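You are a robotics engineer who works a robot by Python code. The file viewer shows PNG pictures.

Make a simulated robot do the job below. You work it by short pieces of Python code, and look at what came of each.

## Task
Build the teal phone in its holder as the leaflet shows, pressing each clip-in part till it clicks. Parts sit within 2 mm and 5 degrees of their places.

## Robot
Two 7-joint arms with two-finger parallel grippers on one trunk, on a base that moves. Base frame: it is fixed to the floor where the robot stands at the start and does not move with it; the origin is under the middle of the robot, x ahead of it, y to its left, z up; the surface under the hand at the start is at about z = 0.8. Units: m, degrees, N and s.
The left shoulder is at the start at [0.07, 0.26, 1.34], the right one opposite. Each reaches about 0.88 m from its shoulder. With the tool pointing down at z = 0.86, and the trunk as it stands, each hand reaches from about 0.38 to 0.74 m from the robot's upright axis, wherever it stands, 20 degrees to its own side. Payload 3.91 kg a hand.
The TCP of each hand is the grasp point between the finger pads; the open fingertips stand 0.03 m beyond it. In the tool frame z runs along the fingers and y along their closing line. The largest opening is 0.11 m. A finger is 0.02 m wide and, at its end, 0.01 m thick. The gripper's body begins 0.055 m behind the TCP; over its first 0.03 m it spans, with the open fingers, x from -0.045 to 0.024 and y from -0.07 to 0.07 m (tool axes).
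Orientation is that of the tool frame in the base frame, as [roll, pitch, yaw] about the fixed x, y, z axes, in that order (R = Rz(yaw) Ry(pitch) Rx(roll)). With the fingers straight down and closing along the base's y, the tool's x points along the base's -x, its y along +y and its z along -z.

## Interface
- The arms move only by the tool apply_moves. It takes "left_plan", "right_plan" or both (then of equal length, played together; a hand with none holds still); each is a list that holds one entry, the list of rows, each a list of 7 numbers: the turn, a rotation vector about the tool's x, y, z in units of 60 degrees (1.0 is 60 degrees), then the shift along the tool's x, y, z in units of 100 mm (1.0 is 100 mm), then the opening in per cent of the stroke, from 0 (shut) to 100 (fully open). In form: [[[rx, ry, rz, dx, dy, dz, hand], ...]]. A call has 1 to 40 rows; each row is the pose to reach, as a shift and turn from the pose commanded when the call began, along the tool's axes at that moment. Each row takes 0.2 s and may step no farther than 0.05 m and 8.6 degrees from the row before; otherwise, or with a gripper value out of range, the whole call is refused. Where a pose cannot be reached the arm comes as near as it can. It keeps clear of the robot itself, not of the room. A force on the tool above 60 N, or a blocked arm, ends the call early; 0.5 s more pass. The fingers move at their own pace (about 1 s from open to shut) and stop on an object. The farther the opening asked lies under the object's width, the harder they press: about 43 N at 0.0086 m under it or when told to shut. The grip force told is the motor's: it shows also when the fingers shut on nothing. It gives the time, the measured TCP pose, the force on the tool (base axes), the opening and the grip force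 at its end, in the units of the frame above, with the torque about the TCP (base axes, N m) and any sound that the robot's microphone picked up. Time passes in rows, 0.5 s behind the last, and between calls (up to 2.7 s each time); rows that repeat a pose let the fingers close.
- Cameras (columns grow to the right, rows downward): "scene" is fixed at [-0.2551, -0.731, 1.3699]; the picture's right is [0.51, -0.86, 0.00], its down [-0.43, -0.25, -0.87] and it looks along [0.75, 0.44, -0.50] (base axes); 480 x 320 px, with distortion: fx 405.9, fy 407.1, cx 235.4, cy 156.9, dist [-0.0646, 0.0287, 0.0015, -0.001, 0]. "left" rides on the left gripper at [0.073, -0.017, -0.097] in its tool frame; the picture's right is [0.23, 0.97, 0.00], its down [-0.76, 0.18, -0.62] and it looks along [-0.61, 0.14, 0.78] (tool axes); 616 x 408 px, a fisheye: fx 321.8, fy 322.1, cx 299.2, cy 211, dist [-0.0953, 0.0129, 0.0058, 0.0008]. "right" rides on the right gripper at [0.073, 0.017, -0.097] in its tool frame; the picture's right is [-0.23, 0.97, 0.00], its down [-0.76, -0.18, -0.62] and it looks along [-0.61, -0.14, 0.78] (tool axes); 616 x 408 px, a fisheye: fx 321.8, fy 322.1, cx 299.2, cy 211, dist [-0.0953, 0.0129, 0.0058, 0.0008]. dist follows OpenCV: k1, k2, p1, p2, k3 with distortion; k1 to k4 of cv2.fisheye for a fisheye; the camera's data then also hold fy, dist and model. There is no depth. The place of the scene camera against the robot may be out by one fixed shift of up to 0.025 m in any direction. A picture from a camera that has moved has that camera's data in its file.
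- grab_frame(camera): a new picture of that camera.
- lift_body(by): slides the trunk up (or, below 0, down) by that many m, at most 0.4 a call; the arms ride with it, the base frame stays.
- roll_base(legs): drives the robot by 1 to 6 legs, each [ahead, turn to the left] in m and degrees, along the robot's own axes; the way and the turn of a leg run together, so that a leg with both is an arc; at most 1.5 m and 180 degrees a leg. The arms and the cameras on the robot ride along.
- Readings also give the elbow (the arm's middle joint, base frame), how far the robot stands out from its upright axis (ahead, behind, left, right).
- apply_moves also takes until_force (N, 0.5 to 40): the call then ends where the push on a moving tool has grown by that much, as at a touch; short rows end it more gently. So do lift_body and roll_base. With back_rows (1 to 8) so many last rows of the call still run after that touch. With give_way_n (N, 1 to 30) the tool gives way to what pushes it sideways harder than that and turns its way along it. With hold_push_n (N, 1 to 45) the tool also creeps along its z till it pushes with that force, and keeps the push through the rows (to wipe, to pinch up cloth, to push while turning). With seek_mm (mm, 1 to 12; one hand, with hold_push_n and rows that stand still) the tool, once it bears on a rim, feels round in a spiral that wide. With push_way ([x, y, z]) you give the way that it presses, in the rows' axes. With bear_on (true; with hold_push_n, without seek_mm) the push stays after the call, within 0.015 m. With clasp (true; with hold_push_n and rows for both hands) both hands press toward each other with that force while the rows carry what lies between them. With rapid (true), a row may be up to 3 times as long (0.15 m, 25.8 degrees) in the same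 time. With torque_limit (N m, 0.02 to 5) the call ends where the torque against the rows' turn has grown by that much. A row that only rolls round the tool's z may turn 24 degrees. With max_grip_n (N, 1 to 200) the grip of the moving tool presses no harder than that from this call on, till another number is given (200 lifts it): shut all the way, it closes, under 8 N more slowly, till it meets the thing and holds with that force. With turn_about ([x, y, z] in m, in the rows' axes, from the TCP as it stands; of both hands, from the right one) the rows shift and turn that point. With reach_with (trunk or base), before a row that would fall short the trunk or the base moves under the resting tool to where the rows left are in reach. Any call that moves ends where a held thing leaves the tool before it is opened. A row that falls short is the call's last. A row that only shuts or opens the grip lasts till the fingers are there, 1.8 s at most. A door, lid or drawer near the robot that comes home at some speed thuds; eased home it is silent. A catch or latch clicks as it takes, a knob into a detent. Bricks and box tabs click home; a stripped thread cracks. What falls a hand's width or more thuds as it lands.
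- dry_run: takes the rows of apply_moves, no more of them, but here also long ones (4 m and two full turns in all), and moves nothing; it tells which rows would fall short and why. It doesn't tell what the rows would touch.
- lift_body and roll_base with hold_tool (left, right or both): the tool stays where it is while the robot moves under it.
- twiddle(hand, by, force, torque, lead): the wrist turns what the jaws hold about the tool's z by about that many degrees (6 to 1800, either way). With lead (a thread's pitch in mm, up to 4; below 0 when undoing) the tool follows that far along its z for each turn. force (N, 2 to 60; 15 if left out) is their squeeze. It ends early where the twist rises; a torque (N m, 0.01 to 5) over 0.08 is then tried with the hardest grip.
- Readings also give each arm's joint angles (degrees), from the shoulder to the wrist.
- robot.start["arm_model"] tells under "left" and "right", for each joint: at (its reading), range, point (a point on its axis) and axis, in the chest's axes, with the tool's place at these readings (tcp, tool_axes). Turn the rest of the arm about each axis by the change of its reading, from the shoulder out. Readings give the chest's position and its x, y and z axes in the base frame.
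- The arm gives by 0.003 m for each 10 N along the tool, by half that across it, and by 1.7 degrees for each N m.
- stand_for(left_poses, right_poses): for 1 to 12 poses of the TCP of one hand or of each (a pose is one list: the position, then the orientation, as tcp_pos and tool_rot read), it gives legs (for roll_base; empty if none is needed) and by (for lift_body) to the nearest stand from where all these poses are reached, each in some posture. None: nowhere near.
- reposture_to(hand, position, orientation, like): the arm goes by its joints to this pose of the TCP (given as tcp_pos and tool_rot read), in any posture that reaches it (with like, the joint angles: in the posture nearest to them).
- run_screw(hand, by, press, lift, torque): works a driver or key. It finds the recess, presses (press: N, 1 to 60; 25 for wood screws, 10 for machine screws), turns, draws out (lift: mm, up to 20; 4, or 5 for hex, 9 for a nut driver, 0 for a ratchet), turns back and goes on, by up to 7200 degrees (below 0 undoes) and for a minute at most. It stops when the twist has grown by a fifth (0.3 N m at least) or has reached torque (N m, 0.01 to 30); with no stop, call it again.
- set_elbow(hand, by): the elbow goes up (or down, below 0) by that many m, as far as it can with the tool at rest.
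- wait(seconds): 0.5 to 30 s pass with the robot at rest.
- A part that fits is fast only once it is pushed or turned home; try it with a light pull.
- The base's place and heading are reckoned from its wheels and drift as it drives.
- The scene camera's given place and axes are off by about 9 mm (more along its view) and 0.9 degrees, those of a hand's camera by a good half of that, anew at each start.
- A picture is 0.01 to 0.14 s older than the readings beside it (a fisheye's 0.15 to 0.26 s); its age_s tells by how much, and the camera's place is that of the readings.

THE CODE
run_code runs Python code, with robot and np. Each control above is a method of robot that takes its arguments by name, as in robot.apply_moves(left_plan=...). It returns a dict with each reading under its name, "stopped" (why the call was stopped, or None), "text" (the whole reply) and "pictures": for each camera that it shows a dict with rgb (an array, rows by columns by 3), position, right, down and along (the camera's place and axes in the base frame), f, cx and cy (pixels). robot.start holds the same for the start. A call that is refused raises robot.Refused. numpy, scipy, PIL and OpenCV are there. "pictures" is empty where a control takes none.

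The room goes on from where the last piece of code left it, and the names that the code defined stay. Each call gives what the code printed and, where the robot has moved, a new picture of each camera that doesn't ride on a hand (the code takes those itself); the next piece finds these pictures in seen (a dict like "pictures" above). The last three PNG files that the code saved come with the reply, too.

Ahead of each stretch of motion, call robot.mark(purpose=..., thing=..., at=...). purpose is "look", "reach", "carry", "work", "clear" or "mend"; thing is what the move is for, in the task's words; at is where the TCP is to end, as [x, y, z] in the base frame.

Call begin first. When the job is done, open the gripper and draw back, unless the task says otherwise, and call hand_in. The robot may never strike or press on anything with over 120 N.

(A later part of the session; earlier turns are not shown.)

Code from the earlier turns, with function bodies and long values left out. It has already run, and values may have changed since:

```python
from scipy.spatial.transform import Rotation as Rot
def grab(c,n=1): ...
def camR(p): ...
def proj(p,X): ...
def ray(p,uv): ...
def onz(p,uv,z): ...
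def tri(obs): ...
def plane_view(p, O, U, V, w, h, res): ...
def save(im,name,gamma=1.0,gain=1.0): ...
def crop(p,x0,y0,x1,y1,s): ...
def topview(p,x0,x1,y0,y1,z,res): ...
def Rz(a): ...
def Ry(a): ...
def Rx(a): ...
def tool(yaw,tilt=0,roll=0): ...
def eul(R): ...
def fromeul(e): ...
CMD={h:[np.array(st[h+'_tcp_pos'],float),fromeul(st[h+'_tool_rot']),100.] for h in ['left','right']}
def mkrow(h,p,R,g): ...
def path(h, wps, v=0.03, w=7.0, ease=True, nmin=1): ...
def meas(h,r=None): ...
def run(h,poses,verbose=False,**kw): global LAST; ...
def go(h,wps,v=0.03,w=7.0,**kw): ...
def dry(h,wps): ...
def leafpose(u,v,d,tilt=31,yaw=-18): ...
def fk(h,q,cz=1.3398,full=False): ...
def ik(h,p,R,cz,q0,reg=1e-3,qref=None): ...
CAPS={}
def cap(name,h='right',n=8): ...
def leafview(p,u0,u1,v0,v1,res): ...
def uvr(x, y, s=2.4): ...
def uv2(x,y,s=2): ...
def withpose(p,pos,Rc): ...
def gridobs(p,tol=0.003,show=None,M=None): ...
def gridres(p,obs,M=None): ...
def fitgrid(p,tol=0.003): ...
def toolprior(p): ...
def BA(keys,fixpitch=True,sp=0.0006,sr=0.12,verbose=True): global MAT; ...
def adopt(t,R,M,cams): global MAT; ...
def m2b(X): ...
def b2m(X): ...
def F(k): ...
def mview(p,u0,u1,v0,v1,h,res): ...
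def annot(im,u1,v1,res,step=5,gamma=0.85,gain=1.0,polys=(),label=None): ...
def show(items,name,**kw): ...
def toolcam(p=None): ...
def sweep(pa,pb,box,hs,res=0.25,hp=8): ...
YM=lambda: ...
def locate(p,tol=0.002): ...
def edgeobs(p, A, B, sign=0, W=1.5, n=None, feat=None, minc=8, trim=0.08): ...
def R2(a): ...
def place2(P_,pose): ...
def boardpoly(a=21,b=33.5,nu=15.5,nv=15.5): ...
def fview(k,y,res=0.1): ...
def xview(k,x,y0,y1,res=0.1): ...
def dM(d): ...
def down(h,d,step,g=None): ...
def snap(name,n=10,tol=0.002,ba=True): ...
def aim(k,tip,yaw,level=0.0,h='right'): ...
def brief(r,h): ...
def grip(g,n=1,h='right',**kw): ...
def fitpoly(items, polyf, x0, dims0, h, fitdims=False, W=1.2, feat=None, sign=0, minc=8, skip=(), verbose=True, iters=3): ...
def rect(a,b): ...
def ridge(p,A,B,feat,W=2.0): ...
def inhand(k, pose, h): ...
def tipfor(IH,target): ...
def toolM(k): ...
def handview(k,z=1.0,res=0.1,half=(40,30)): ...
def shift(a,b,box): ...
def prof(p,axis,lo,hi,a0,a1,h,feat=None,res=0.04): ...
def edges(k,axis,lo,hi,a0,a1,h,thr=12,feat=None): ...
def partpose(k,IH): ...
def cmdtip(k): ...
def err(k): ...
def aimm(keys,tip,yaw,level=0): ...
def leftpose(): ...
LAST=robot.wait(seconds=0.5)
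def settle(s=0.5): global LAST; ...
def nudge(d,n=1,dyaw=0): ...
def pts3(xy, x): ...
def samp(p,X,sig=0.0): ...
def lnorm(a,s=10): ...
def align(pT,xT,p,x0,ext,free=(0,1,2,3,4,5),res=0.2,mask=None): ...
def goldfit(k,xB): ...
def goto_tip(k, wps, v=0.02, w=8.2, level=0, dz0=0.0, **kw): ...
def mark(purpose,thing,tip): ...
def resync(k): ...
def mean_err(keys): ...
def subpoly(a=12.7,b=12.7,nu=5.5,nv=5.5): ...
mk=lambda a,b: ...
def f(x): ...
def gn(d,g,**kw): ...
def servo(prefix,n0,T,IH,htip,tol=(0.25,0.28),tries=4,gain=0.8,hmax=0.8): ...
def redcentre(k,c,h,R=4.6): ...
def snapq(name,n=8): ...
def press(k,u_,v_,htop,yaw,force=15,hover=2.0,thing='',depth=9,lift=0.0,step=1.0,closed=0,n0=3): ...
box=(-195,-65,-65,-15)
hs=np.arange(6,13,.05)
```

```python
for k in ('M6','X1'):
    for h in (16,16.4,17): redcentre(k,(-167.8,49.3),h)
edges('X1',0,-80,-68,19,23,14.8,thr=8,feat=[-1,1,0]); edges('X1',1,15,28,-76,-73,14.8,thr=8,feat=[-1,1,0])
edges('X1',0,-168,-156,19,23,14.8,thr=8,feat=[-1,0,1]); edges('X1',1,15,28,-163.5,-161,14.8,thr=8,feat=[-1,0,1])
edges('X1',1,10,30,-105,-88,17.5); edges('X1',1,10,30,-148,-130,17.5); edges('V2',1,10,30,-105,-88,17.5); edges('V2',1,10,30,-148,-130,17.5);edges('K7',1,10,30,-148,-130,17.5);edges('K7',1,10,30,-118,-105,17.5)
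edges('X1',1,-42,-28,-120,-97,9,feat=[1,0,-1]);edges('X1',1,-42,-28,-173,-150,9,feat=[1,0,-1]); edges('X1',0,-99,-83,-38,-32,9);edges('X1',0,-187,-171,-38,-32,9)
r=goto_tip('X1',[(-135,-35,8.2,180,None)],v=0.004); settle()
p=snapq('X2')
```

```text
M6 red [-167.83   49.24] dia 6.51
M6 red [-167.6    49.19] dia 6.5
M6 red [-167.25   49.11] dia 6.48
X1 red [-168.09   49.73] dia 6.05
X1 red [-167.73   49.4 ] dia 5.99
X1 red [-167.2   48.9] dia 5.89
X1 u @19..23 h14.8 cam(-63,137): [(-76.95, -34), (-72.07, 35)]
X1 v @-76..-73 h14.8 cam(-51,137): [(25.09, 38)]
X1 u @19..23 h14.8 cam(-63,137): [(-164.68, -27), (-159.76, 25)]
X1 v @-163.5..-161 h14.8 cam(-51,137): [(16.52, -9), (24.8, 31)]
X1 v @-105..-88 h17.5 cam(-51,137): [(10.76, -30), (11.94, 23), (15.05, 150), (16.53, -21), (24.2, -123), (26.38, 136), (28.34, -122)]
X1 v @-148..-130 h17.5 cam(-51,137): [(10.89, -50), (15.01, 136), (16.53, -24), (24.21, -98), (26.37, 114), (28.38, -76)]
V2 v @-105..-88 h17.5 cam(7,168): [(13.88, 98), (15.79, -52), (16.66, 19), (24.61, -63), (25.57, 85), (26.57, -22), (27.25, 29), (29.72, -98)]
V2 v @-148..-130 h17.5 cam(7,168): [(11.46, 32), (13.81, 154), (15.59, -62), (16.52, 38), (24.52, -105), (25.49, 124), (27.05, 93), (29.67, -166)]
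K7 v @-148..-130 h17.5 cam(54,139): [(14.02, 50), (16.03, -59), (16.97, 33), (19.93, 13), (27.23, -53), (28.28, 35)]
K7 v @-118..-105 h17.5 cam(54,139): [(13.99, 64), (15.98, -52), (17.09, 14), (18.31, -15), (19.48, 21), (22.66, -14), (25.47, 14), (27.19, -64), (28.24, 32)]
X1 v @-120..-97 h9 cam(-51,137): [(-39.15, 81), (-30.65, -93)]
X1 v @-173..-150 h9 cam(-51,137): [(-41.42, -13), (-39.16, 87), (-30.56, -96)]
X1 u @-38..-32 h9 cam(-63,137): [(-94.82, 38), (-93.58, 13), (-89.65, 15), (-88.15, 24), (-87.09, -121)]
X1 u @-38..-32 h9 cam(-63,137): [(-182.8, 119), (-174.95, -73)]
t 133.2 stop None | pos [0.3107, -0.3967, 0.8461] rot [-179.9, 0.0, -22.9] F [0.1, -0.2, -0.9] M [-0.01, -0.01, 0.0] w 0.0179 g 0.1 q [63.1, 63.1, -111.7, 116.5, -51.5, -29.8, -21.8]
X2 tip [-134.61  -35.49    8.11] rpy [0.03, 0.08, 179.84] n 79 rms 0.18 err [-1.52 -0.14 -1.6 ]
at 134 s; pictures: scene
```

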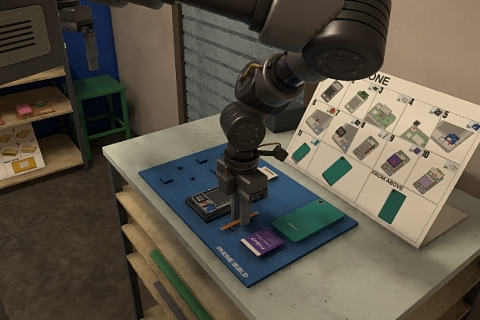

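```python
r=grip(0,max_grip_n=9); settle()
p=snapq('X3')
def flexfit(k,u0,v0,h):
    e=[]
    for a,b in ((u0+15,u0+38),):
        for sg,vv in ((1,v0-4.3),(-1,v0+4.3)):
            o=edgeobs(F(k),[a,vv,h],[b,vv,h],sign=sg,W=1.8,feat=[1,0,-1],n=6); e.append(o[:,3:5])
    o=edgeobs(F(k),[u0-46,v0+4.3,h],[u0-18,v0+4.3,h],sign=-1,W=1.8,feat=[1,0,-1],n=6); L=np.r_[e[1],o[:,3:5]]
    c=np.polyfit(L[:,0]-u0,L[:,1],1); w=e[1][:,1].mean()-e[0][:,1].mean()
    t=edgeobs(F(k),[u0+40,v0-3.5,h],[u0+40,v0+3.5,h],sign=1,W=2.0,feat=[1,0,-1],n=2)
    t2=edgeobs(F(k),[u0+48,v0-3.5,h],[u0+48,v0+3.5,h],sign=0,W=2.0,n=2)
    print(k,'v',round(c[1]-w/2,2),'w',round(w,2),'yaw',round(np.degrees(c[0]),2),'resid',np.round(L[:,1]-np.polyval(c,L[:,0]-u0),2),'u from joint',np.round(t[:,3]-40,2),'u from end',np.round(t2[:,3]-48,2))
for k in ('X1','X2','X3'): flexfit(k,-135,-35,9)
show([(F(k),(-190,-80,-55,-15),9,0.1) for k in ('X2','X3')],'a.png',gamma=0.8)
```

```text
t 134.9 stop None | pos [0.3105, -0.3966, 0.8459] rot [-179.9, 0.1, -22.9] F [-0.7, -0.2, -0.1] M [0.0, -0.01, 0.04] w 0.007 g 29.2 q [63.0, 63.1, -111.6, 116.5, -51.5, -29.7, -21.8]
   extra {'left_mean force': [0.14, -0.04, -0.12], 'right_mean force': [0.0, 0.07, 0.06]}
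X3 tip [-134.91  -35.31    7.77] rpy [-0.0, 0.02, 179.83] n 80 rms 0.17 err [-1.82  0.03 -1.94]
X1 v -34.85 w 8.52 yaw -0.12 resid [ 0.03 -0.06 -0.04  0.03  0.03  0.    0.05 -0.02 -0.05 -0.05 -0.06  0.13] u from joint [-134.9  -134.92] u from end [-134.89 -135.14]
X2 v -34.86 w 8.52 yaw -0.11 resid [ 0.03 -0.1  -0.07 -0.03  0.03  0.1   0.1   0.01 -0.11 -0.07 -0.03  0.13] u from joint [-134.9  -134.94] u from end [-134.96 -135.11]
X3 v -35.2 w 8.63 yaw -0.53 resid [ 0.03 -0.04 -0.06  0.    0.11  0.06  0.27  0.23 -0.06 -0.2  -0.22 -0.13] u from joint [-135.13 -135.19] u from end [-135.05 -134.8 ]
at 135 s; pictures: scene, a.png
```

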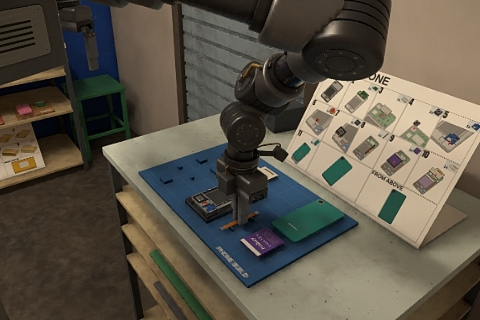

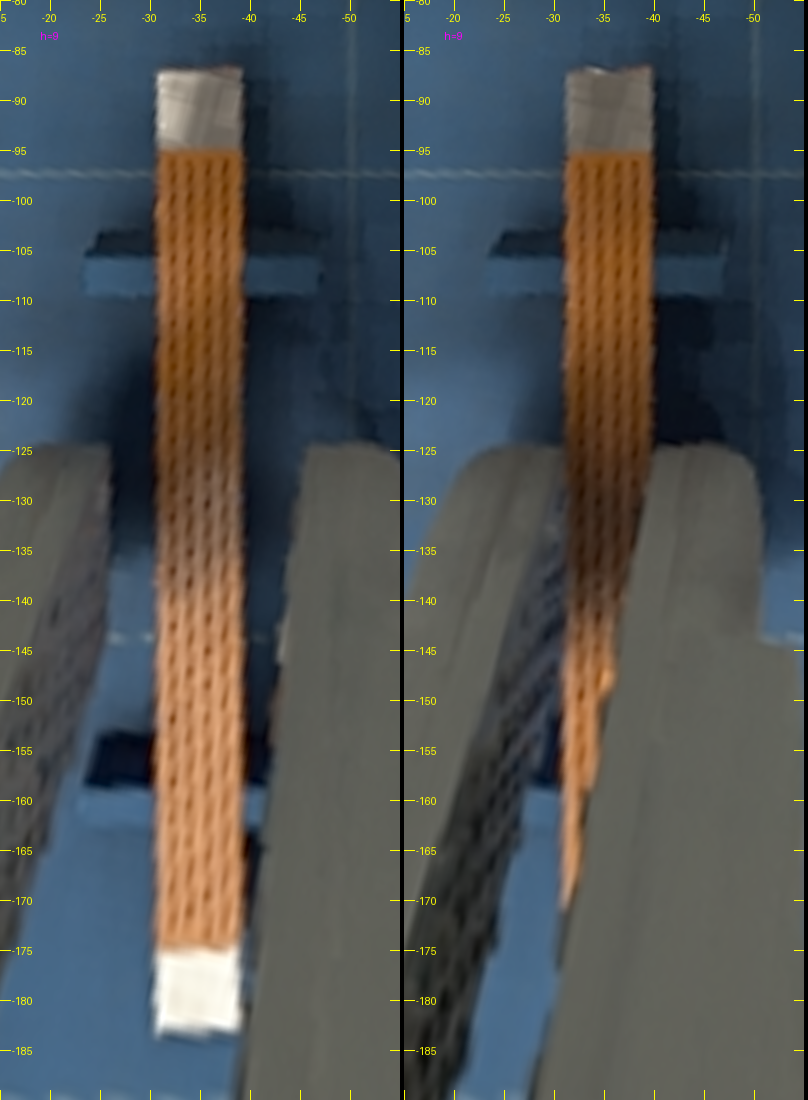

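```python
IH=inhand('X3',[-135.1,-35.3,-0.3],9.0); print(IH)
TX=[-118.25,21.15,0.05]
tp_,yw=tipfor(IH,TX); yw%=360; print(tp_,yw)
mark('carry','flex cable',[*tp_,19.0])
r=goto_tip('X3',[(-134.9,-35.3,20,179.9,0),(-133,-28,29,180,0),(-121,12,30,yw,0),(*tp_,26,yw,0),(*tp_,20.5,yw,0)],v=0.015,max_grip_n=6); settle()
p=snapq('X4'); pp=partpose('X4',IH); print('part',pp.round(2)); flexfit('X4',pp[0],pp[1],pp[3])
show([(F('X4'),(-175,-60,0,45),pp[3],0.09),(F('X4'),(-175,-60,0,45),17.5,0.09)],'a.png',gamma=0.7)
edges('X4',1,10,30,-100,-85,17.5,thr=8);edges('X4',1,10,20,-66,-50,18.1,thr=8);edges('X4',1,79,90,-150,-110,18.4); edges('X4',0,-157,-149,66,80,17.5)
```

```text
[   0.18758889   -0.01417916 -180.13031633    1.2283567 ]
[-118.06236742   21.13641128] 180.18031633300012
t 137.2 stop None | pos [0.346, -0.3496, 0.86] rot [-179.9, 0.1, -22.5] F [0.3, 0.0, 0.3] M [-0.07, 0.0, 0.03] w 0.007 g 29.6 q [67.5, 54.5, -111.0, 116.0, -58.3, -28.0, -11.6]
X4 tip [-118.86   21.8    21.43] rpy [-0.06, 0.01, -179.7] n 141 rms 0.23 err [-2.62  0.69 -1.01]
part [-119.05   21.81    0.17   22.66]
X4 v 21.94 w 8.53 yaw -0.19 resid [ 0.08  0.02 -0.05 -0.01  0.05  0.13  0.81 -0.01 -0.16 -0.28 -0.24 -0.33] u from joint [-119.05 -119.15] u from end [-118.82 -118.81]
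X4 v @-100..-85 h17.5 cam(6,143): [(12.99, -9), (13.92, 55), (14.81, -25), (16.56, -18), (18.07, 46), (19.44, -24), (20.25, 25), (21.24, -23), (22.06, 24), (23.14, -24), (23.96, 26), (24.96, -24), (25.78, 25), (26.79, -15), (27.7, 73), (29.84, -27)]
X4 v @-66..-50 h18.1 cam(6,143): [(14.09, 57), (16.89, -52)]
X4 v @-150..-110 h18.4 cam(6,143): [(81.34, -142), (84.57, 116), (86.54, -49), (89.07, -38)]
X4 u @66..80 h17.5 cam(-46,143): [(-156.38, -38), (-154.94, 88), (-153.22, -101), (-149.48, 119)]
at 138 s; pictures: scene, a.png
```

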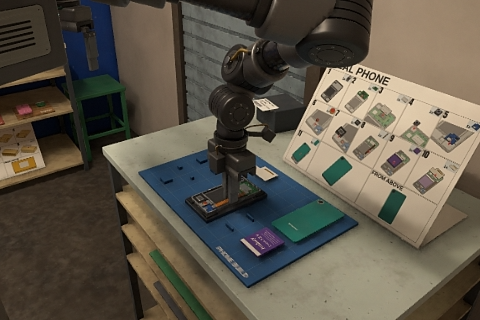

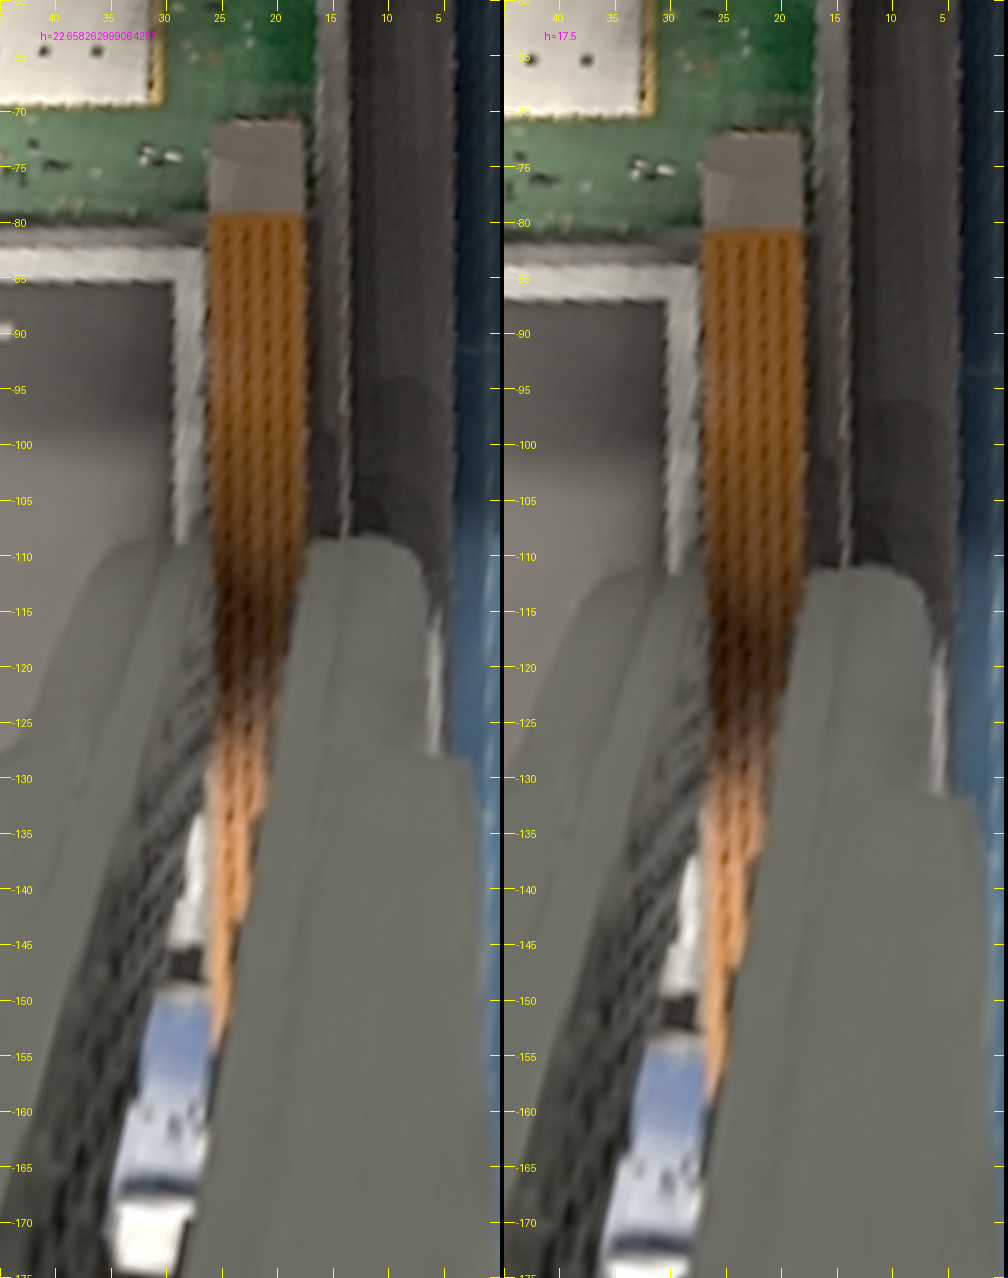

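```python
IH[1]-=0.05
TX=[-118.25,21.1,0.05]
gn([1.0,-0.8,-2.6],0.5)
p=snapq('X5'); pp=partpose('X5',IH); print('part',pp.round(2),LAST['right_mean force'])
k=servo('X',5,TX,IH,18.7,tol=(0.5,0.3),tries=3,gain=0.8,hmax=0.6)
```

```text
t 138.3 stop None | pos [0.3464, -0.3526, 0.857] rot [-179.9, 0.1, -22.6] F [-0.9, 1.0, -0.9] M [0.0, -0.05, -0.01] w 0.007 g 29.4 q [67.2, 54.6, -111.0, 115.3, -57.8, -28.0, -12.4]
X5 tip [-117.37   20.69   18.76] rpy [-0.05, 0.02, -179.71] n 144 rms 0.22 err [-2.13  0.39 -1.08]
part [-117.56   20.76    0.16   19.99] [-0.18, 0.09, -0.26]
X6 step [-0.55  0.27 -0.05] part [-118.27   21.24    0.17   19.72] tip h 18.49 err [-2.29  0.59 -1.3 ] F [-0.26, 0.15, 0.34]
OK X6
at 140 s; pictures: scene
```

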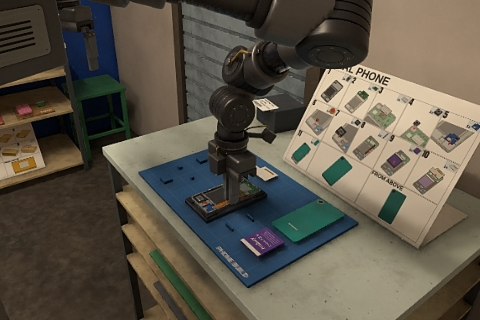

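```python
r=grip(10.3/1.1,max_grip_n=200); settle()
p=snapq('X7')
for h in (16,17): flexfit('X7',-118.25,21.1,h)
show([(F('X7'),(-175,-60,0,45),16.5,0.09)],'a.png',gamma=0.7)
```

```text
t 140.4 stop None | pos [0.346, -0.351, 0.8557] rot [-179.9, 0.1, -22.5] F [-0.2, -0.2, 0.8] M [0.01, 0.01, -0.02] w 0.0101 g 0.0 q [67.1, 54.5, -111.0, 115.3, -57.8, -28.0, -12.4]
   extra {'left_mean force': [0.24, -0.39, 0.09], 'right_mean force': [0.27, 0.1, -0.06]}
X7 tip [-117.93   21.07   18.31] rpy [-0.07, -0.0, -179.7] n 140 rms 0.22 err [-2.13  0.49 -1.48]
X7 v 21.69 w 8.54 yaw 0.15 resid [-0.03  0.02  0.    0.07 -0.04 -0.02  0.1  -0.11 -0.06  0.06  0.03 -0.04] u from joint [-118.87 -118.92] u from end [-118.7  -118.92]
X7 v 21.56 w 8.47 yaw 0.14 resid [-0.04  0.02  0.    0.08 -0.02 -0.02  0.15 -0.08 -0.12  0.04  0.02 -0.03] u from joint [-118.6  -118.65] u from end [-118.51 -118.71]
at 141 s; pictures: scene, a.png
```

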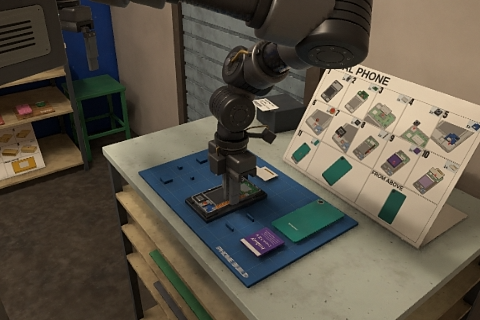

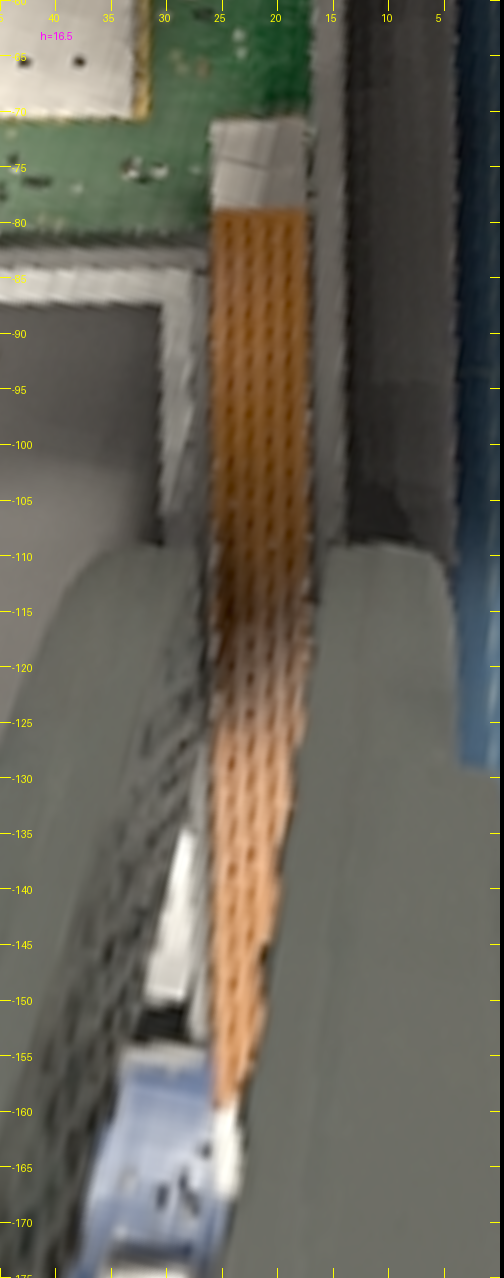

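```python
mark('work','flex cable, upper connector',[-70.5,9.7,16])
r=goto_tip('X7',[(-117.9,21.1,23,180.2,12),(-108,17,26,180.2,16),(-76,10,25,180.2,16),(-70.5,9.7,21.5,180.2,16)],v=0.015); settle()
p=snapq('X8')
show([(F('X8'),(-100,-45,-10,50),17.5,0.06)],'a.png',gamma=0.7)
```

```text
t 142.4 stop None | pos [0.3854, -0.3811, 0.8605] rot [-179.9, 0.2, -22.5] F [-0.1, -0.7, -0.9] M [-0.02, 0.0, -0.01] w 0.0163 g 0.0 q [69.1, 55.8, -109.3, 107.8, -57.6, -21.5, -19.8]
X8 tip [-70.82   9.31  22.49] rpy [-0.04, -0.03, -179.68] n 173 rms 0.22 err [-2.46  0.09 -0.49]
at 143 s; pictures: scene, a.png
```

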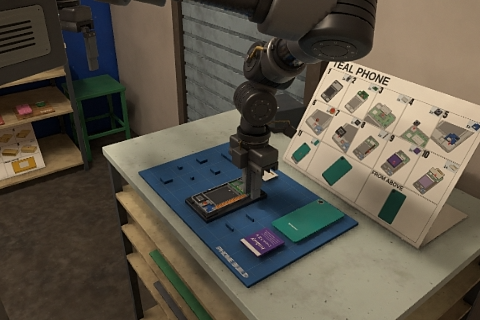

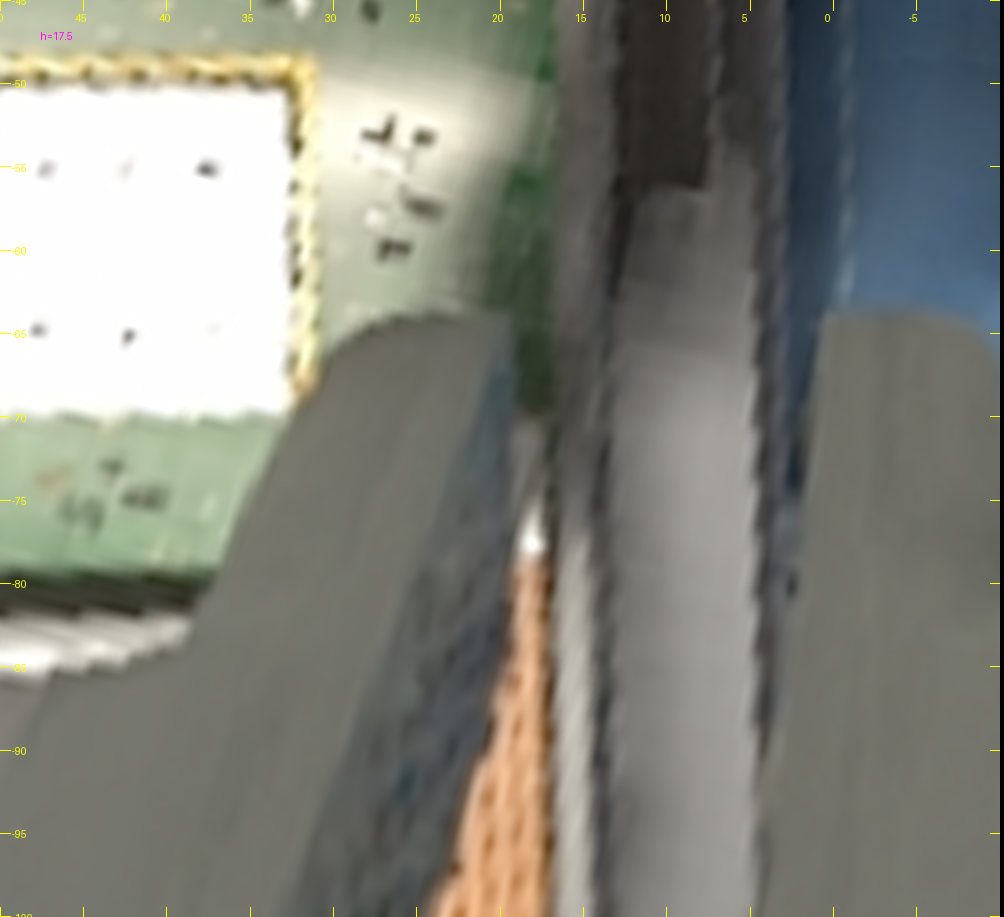

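```python
def pressdown(d_fast,shift=(0,0),force=12,depth=10,step=0.8):
    p,R,g=CMD['right']; P1=p+dM([*shift,-d_fast]); n=int(np.ceil(depth/step))
    poses=[(P1,R,g)]+[(P1-np.array([0,0,1e-3*step*(i+1)]),R,g) for i in range(n)]
    r=run('right',poses,until_force=force); settle(); brief(LAST,'right'); return r
r=pressdown(3.5,(0.9,0.0),force=12)
p=snapq('X9')
```

```text
t 145.7 stop stopped in row 11 (right hand): the force on the tool changed by as much as was asked; the commanded pose now lies on the row's line, as far along as the tool got | pos [0.3867, -0.3801, 0.8531] rot [-179.9, 0.2, -22.5] F [0.0, -0.2, 1.9] M [-0.03, 0.05, -0.01] w 0.0163 g 0.1 q [69.4, 55.3, -110.9, 106.8, -56.0, -21.3, -20.3]
t 146.2 stop None | pos [0.3867, -0.3801, 0.8531] rot [-179.9, 0.2, -22.5] F [-0.5, 0.0, 1.7] M [0.0, 0.03, 0.04] w 0.0163 g 0.2 q [69.4, 55.2, -110.9, 106.8, -56.0, -21.3, -20.3]
   extra {'left_mean force': [-0.1, 0.24, -0.3], 'right_mean force': [-0.72, -0.34, 1.79]}
X9 tip [-70.08   9.19  16.15] rpy [-0.02, -0.11, -179.64] n 168 rms 0.22 err [-1.3  -1.17  1.09]
at 146 s; pictures: scene
```

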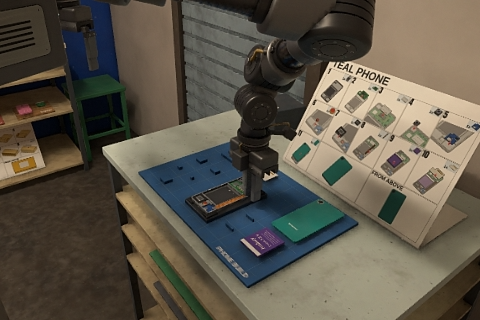

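```python
save(np.rot90(crop(CAPS['X9'],230,120,380,300,7),2),'a.png',0.8)
show([(F(k),(-175,-55,-10,50),16.1,0.1) for k in ('X8','X9')],'b.png',gamma=0.7)
```

```text
at 146 s; pictures: a.png, b.png
```

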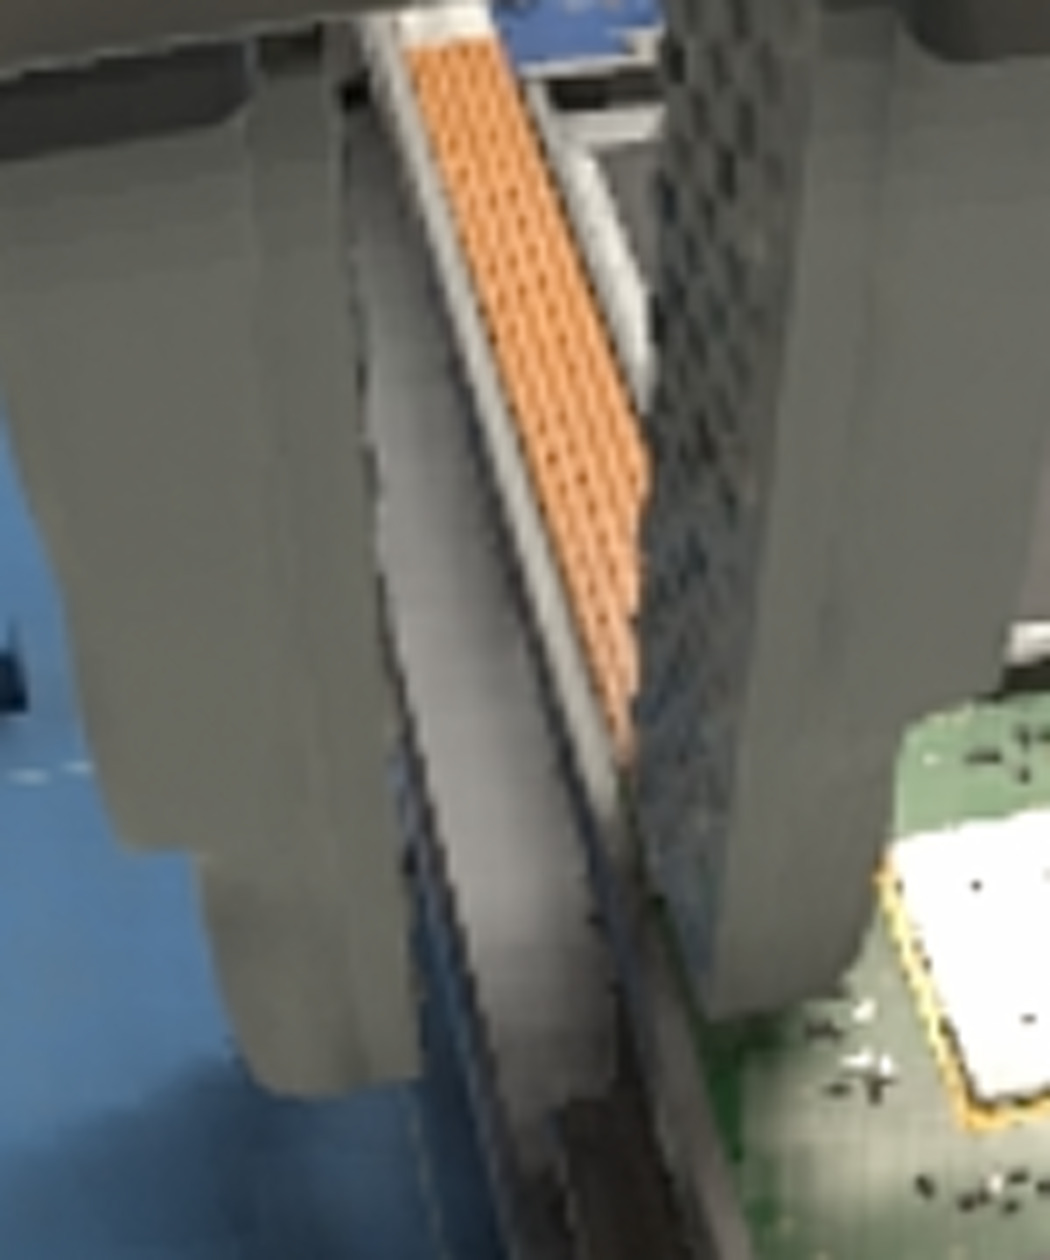

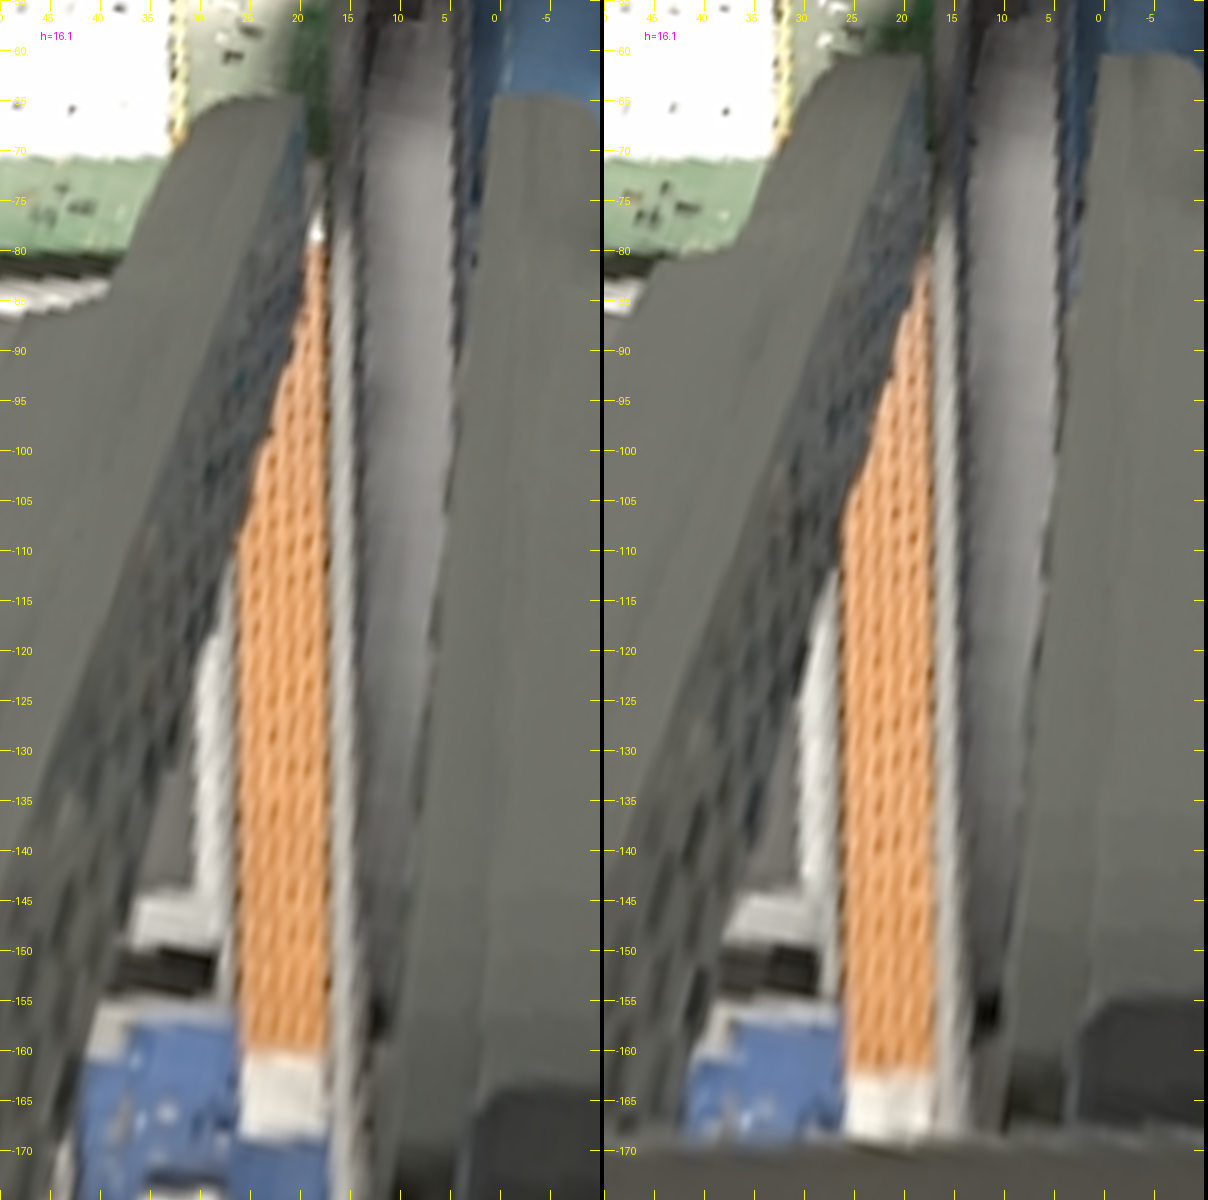

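```python
mark('work','flex cable, both connectors',[-120.3,27.4,16.2])
r=goto_tip('X9',[(-70.1,9.2,25,180.3,16),(-76,11,34,170,24),(-116,26,32,96,81),(-120.3,27.4,25,90,81)],v=0.015); settle()
p=snapq('X10')
save(np.rot90(crop(CAPS['X10'],0,0,616,408,2.4),2),'a.png',0.8)
show([(F('X10'),(-180,-55,0,55),17.2,0.09)],'b.png',gamma=0.7)
```

```text
t 149.6 stop None | pos [0.3485, -0.3443, 0.8613] rot [179.9, 0.1, -113.2] F [-0.3, 0.5, -0.2] M [0.0, -0.04, -0.01] w 0.0814 g 0.1 q [63.3, 54.5, -103.3, 116.1, -63.6, -28.7, 79.9]
X10 tip [-117.83   28.98   24.21] rpy [0.17, 0.08, 89.68] n 101 rms 0.12 err [1.17 0.41 0.29]
at 150 s; pictures: scene, a.png, b.png
```

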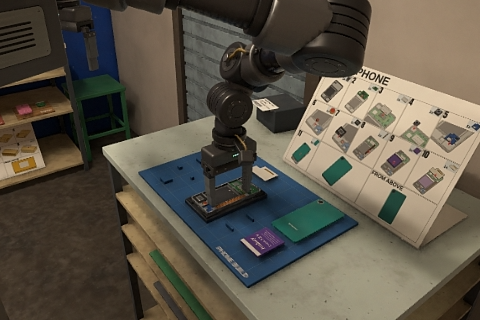

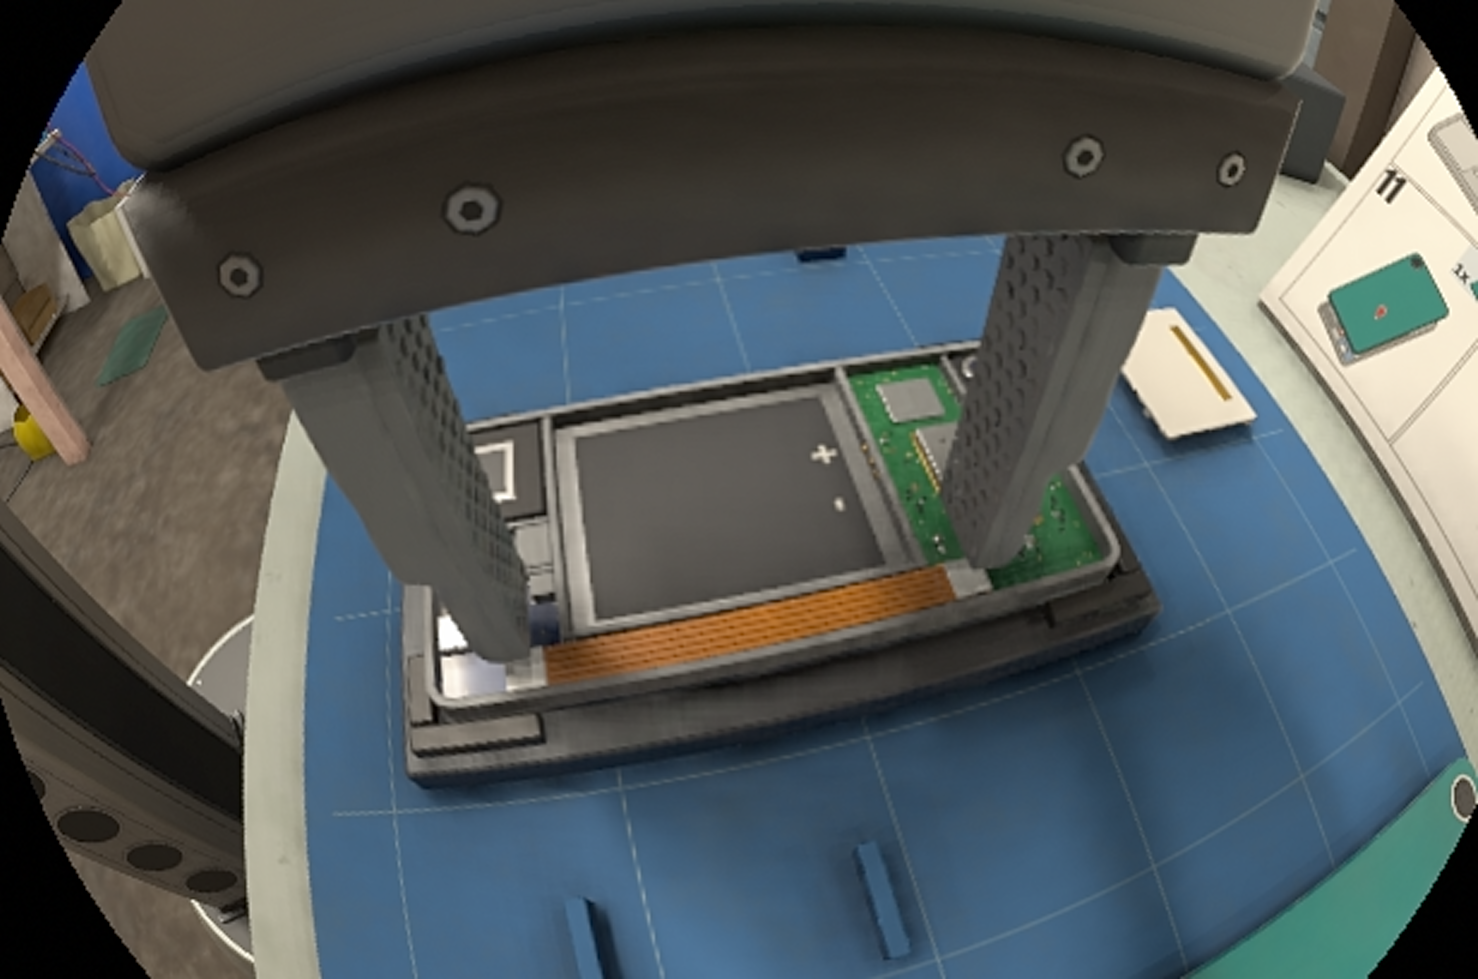

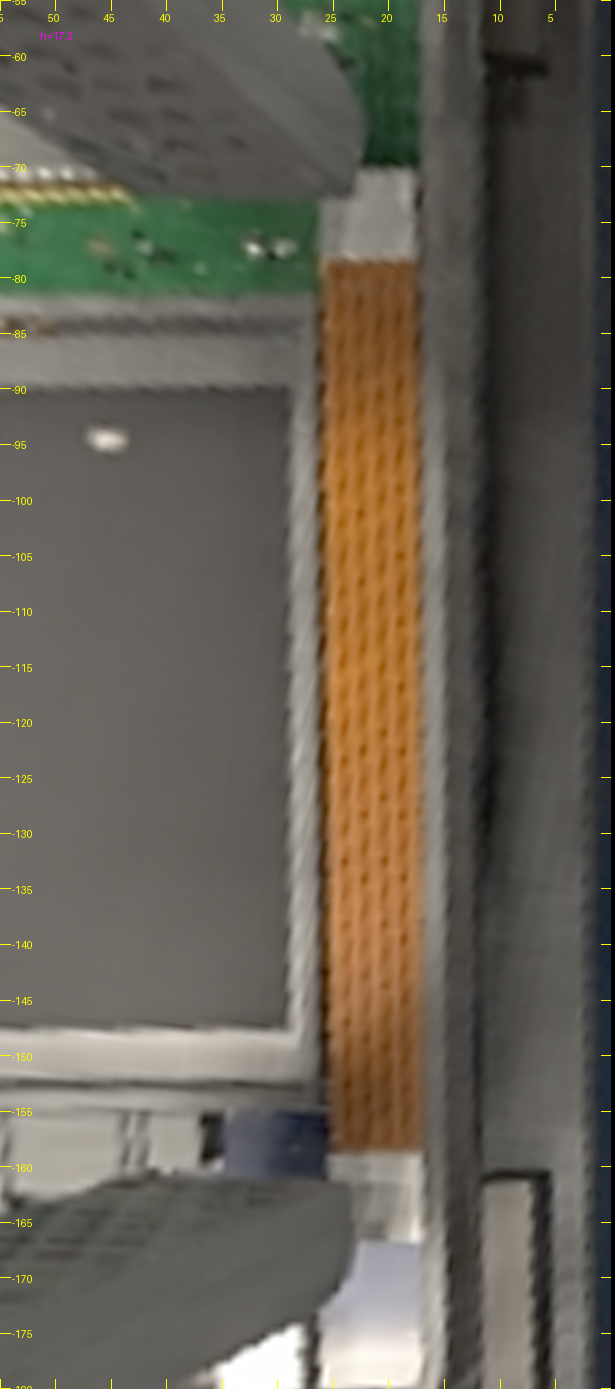

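```python
p_,R_,g_=CMD['right']; P0=p_+dM([-2.2,-1.5,-2.5]); P1=P0-[0,0,0.002]
poses=[(P0,R_,g_),(P1,R_,g_)]+[(P1-np.array([0,0,0.0008*(i+1)]),R_,g_) for i in range(14)]
r=run('right',poses,until_force=14); settle(); brief(LAST,'right')
p=snapq('X11')
show([(F('X11'),(-180,-55,0,55),16.1,0.09)],'b.png',gamma=0.7)
```

```text
t 153.4 stop stopped in row 14 (right hand): the force on the tool changed by as much as was asked; the commanded pose now lies on the row's line, as far along as the tool got | pos [0.3461, -0.3446, 0.8549] rot [180.0, 0.0, -113.2] F [1.4, -0.4, 1.7] M [0.0, 0.01, 0.0] w 0.0814 g 0.0 q [62.0, 54.5, -103.3, 115.3, -62.4, -29.5, 78.6]
   extra {'heard': 'snap'}
t 153.9 stop None | pos [0.3461, -0.3446, 0.8549] rot [180.0, 0.1, -113.2] F [0.4, 0.5, 0.7] M [0.01, -0.04, -0.03] w 0.0814 g 0.0 q [62.0, 54.5, -103.3, 115.3, -62.4, -29.5, 78.6]
   extra {'left_mean force': [-0.3, 0.32, 0.01], 'right_mean force': [0.19, 0.35, 1.4]}
X11 tip [-120.14   26.92   16.29] rpy [0.12, 0.1, 89.7] n 89 rms 0.13 err [ 0.49  0.41 -0.57]
at 154 s; pictures: scene, b.png
```

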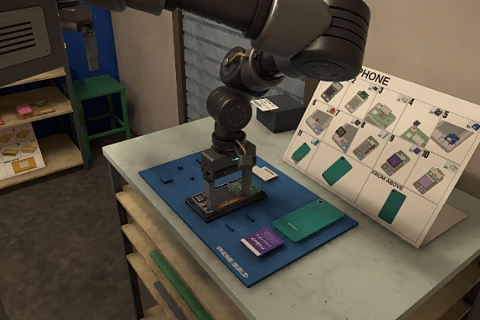

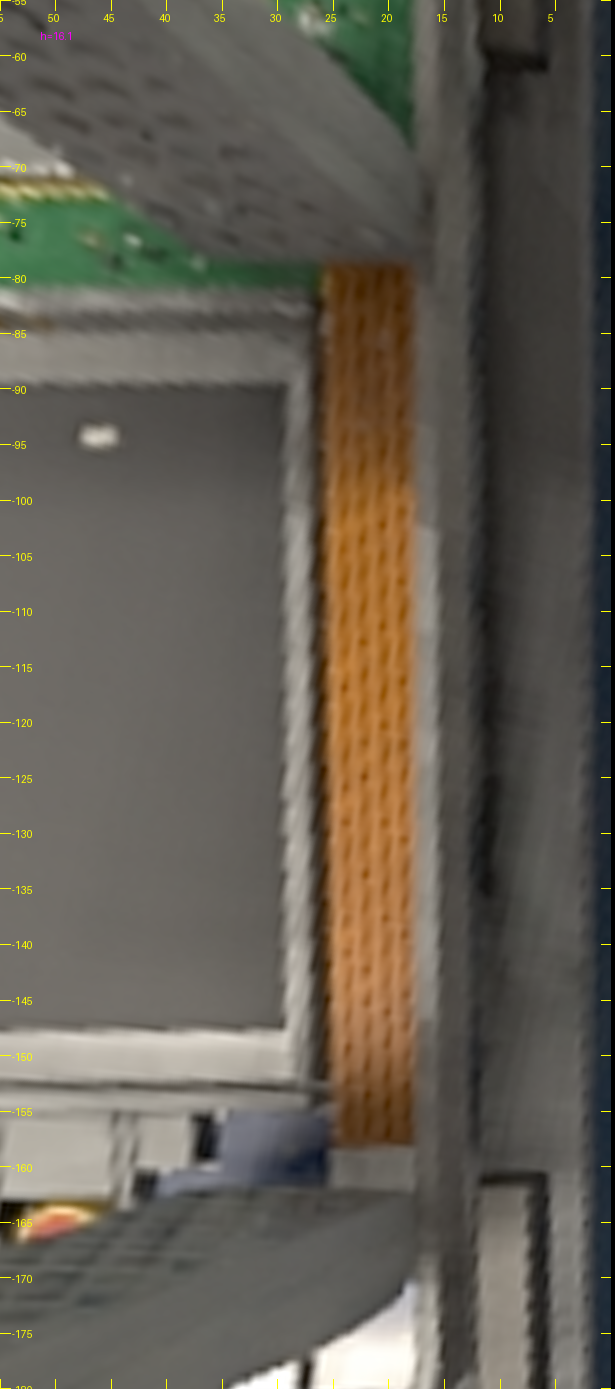

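```python
hs=np.arange(11,19,.05)
for a,b in (('X1','K7'),('X1','K6'),('X10','K7'),('X1','K4')):
    print(a,b,'sub',sweep(F(a),F(b),(-173,-160,23,40),hs,res=0.15),'label corner',sweep(F(a),F(b),(-149,-140,28,38),hs,res=0.15))
print('main',sweep(F('X1'),F('C7'),(-81,-72,26,60),hs,res=0.15),'plus',sweep(F('X1'),F('C7'),(-98,-86,44,70),hs,res=0.15))
show([(F(k),(-183,-140,14,60),14,0.09) for k in ('X1','K6','K4')],'b.png',gamma=0.7)
box=(-205,-120,-150,-65)
show([(F(k),box,12,0.12) for k in ('X1','U4')],'a.png',gamma=0.8)
print('batt',sweep(F('X1'),F('U4'),(-185,-135,-130,-85),np.arange(8,16,.05),res=0.2),sweep(F('X1'),F('X4'),(-185,-135,-130,-85),np.arange(8,16,.05),res=0.2))
```

```text
X1 K7 sub (14.75, 0.572) label corner (13.25, 0.551)
X1 K6 sub (14.35, 0.5) label corner (12.9, 0.559)
X10 K7 sub (11.0, 0.082) label corner (13.35, 0.651)
X1 K4 sub (14.6, 0.607) label corner (13.1, 0.487)
main (14.3, 0.262) plus (13.0, 0.93)
batt (12.55, 0.934) (12.9, 0.933)
at 154 s; pictures: b.png, a.png
```

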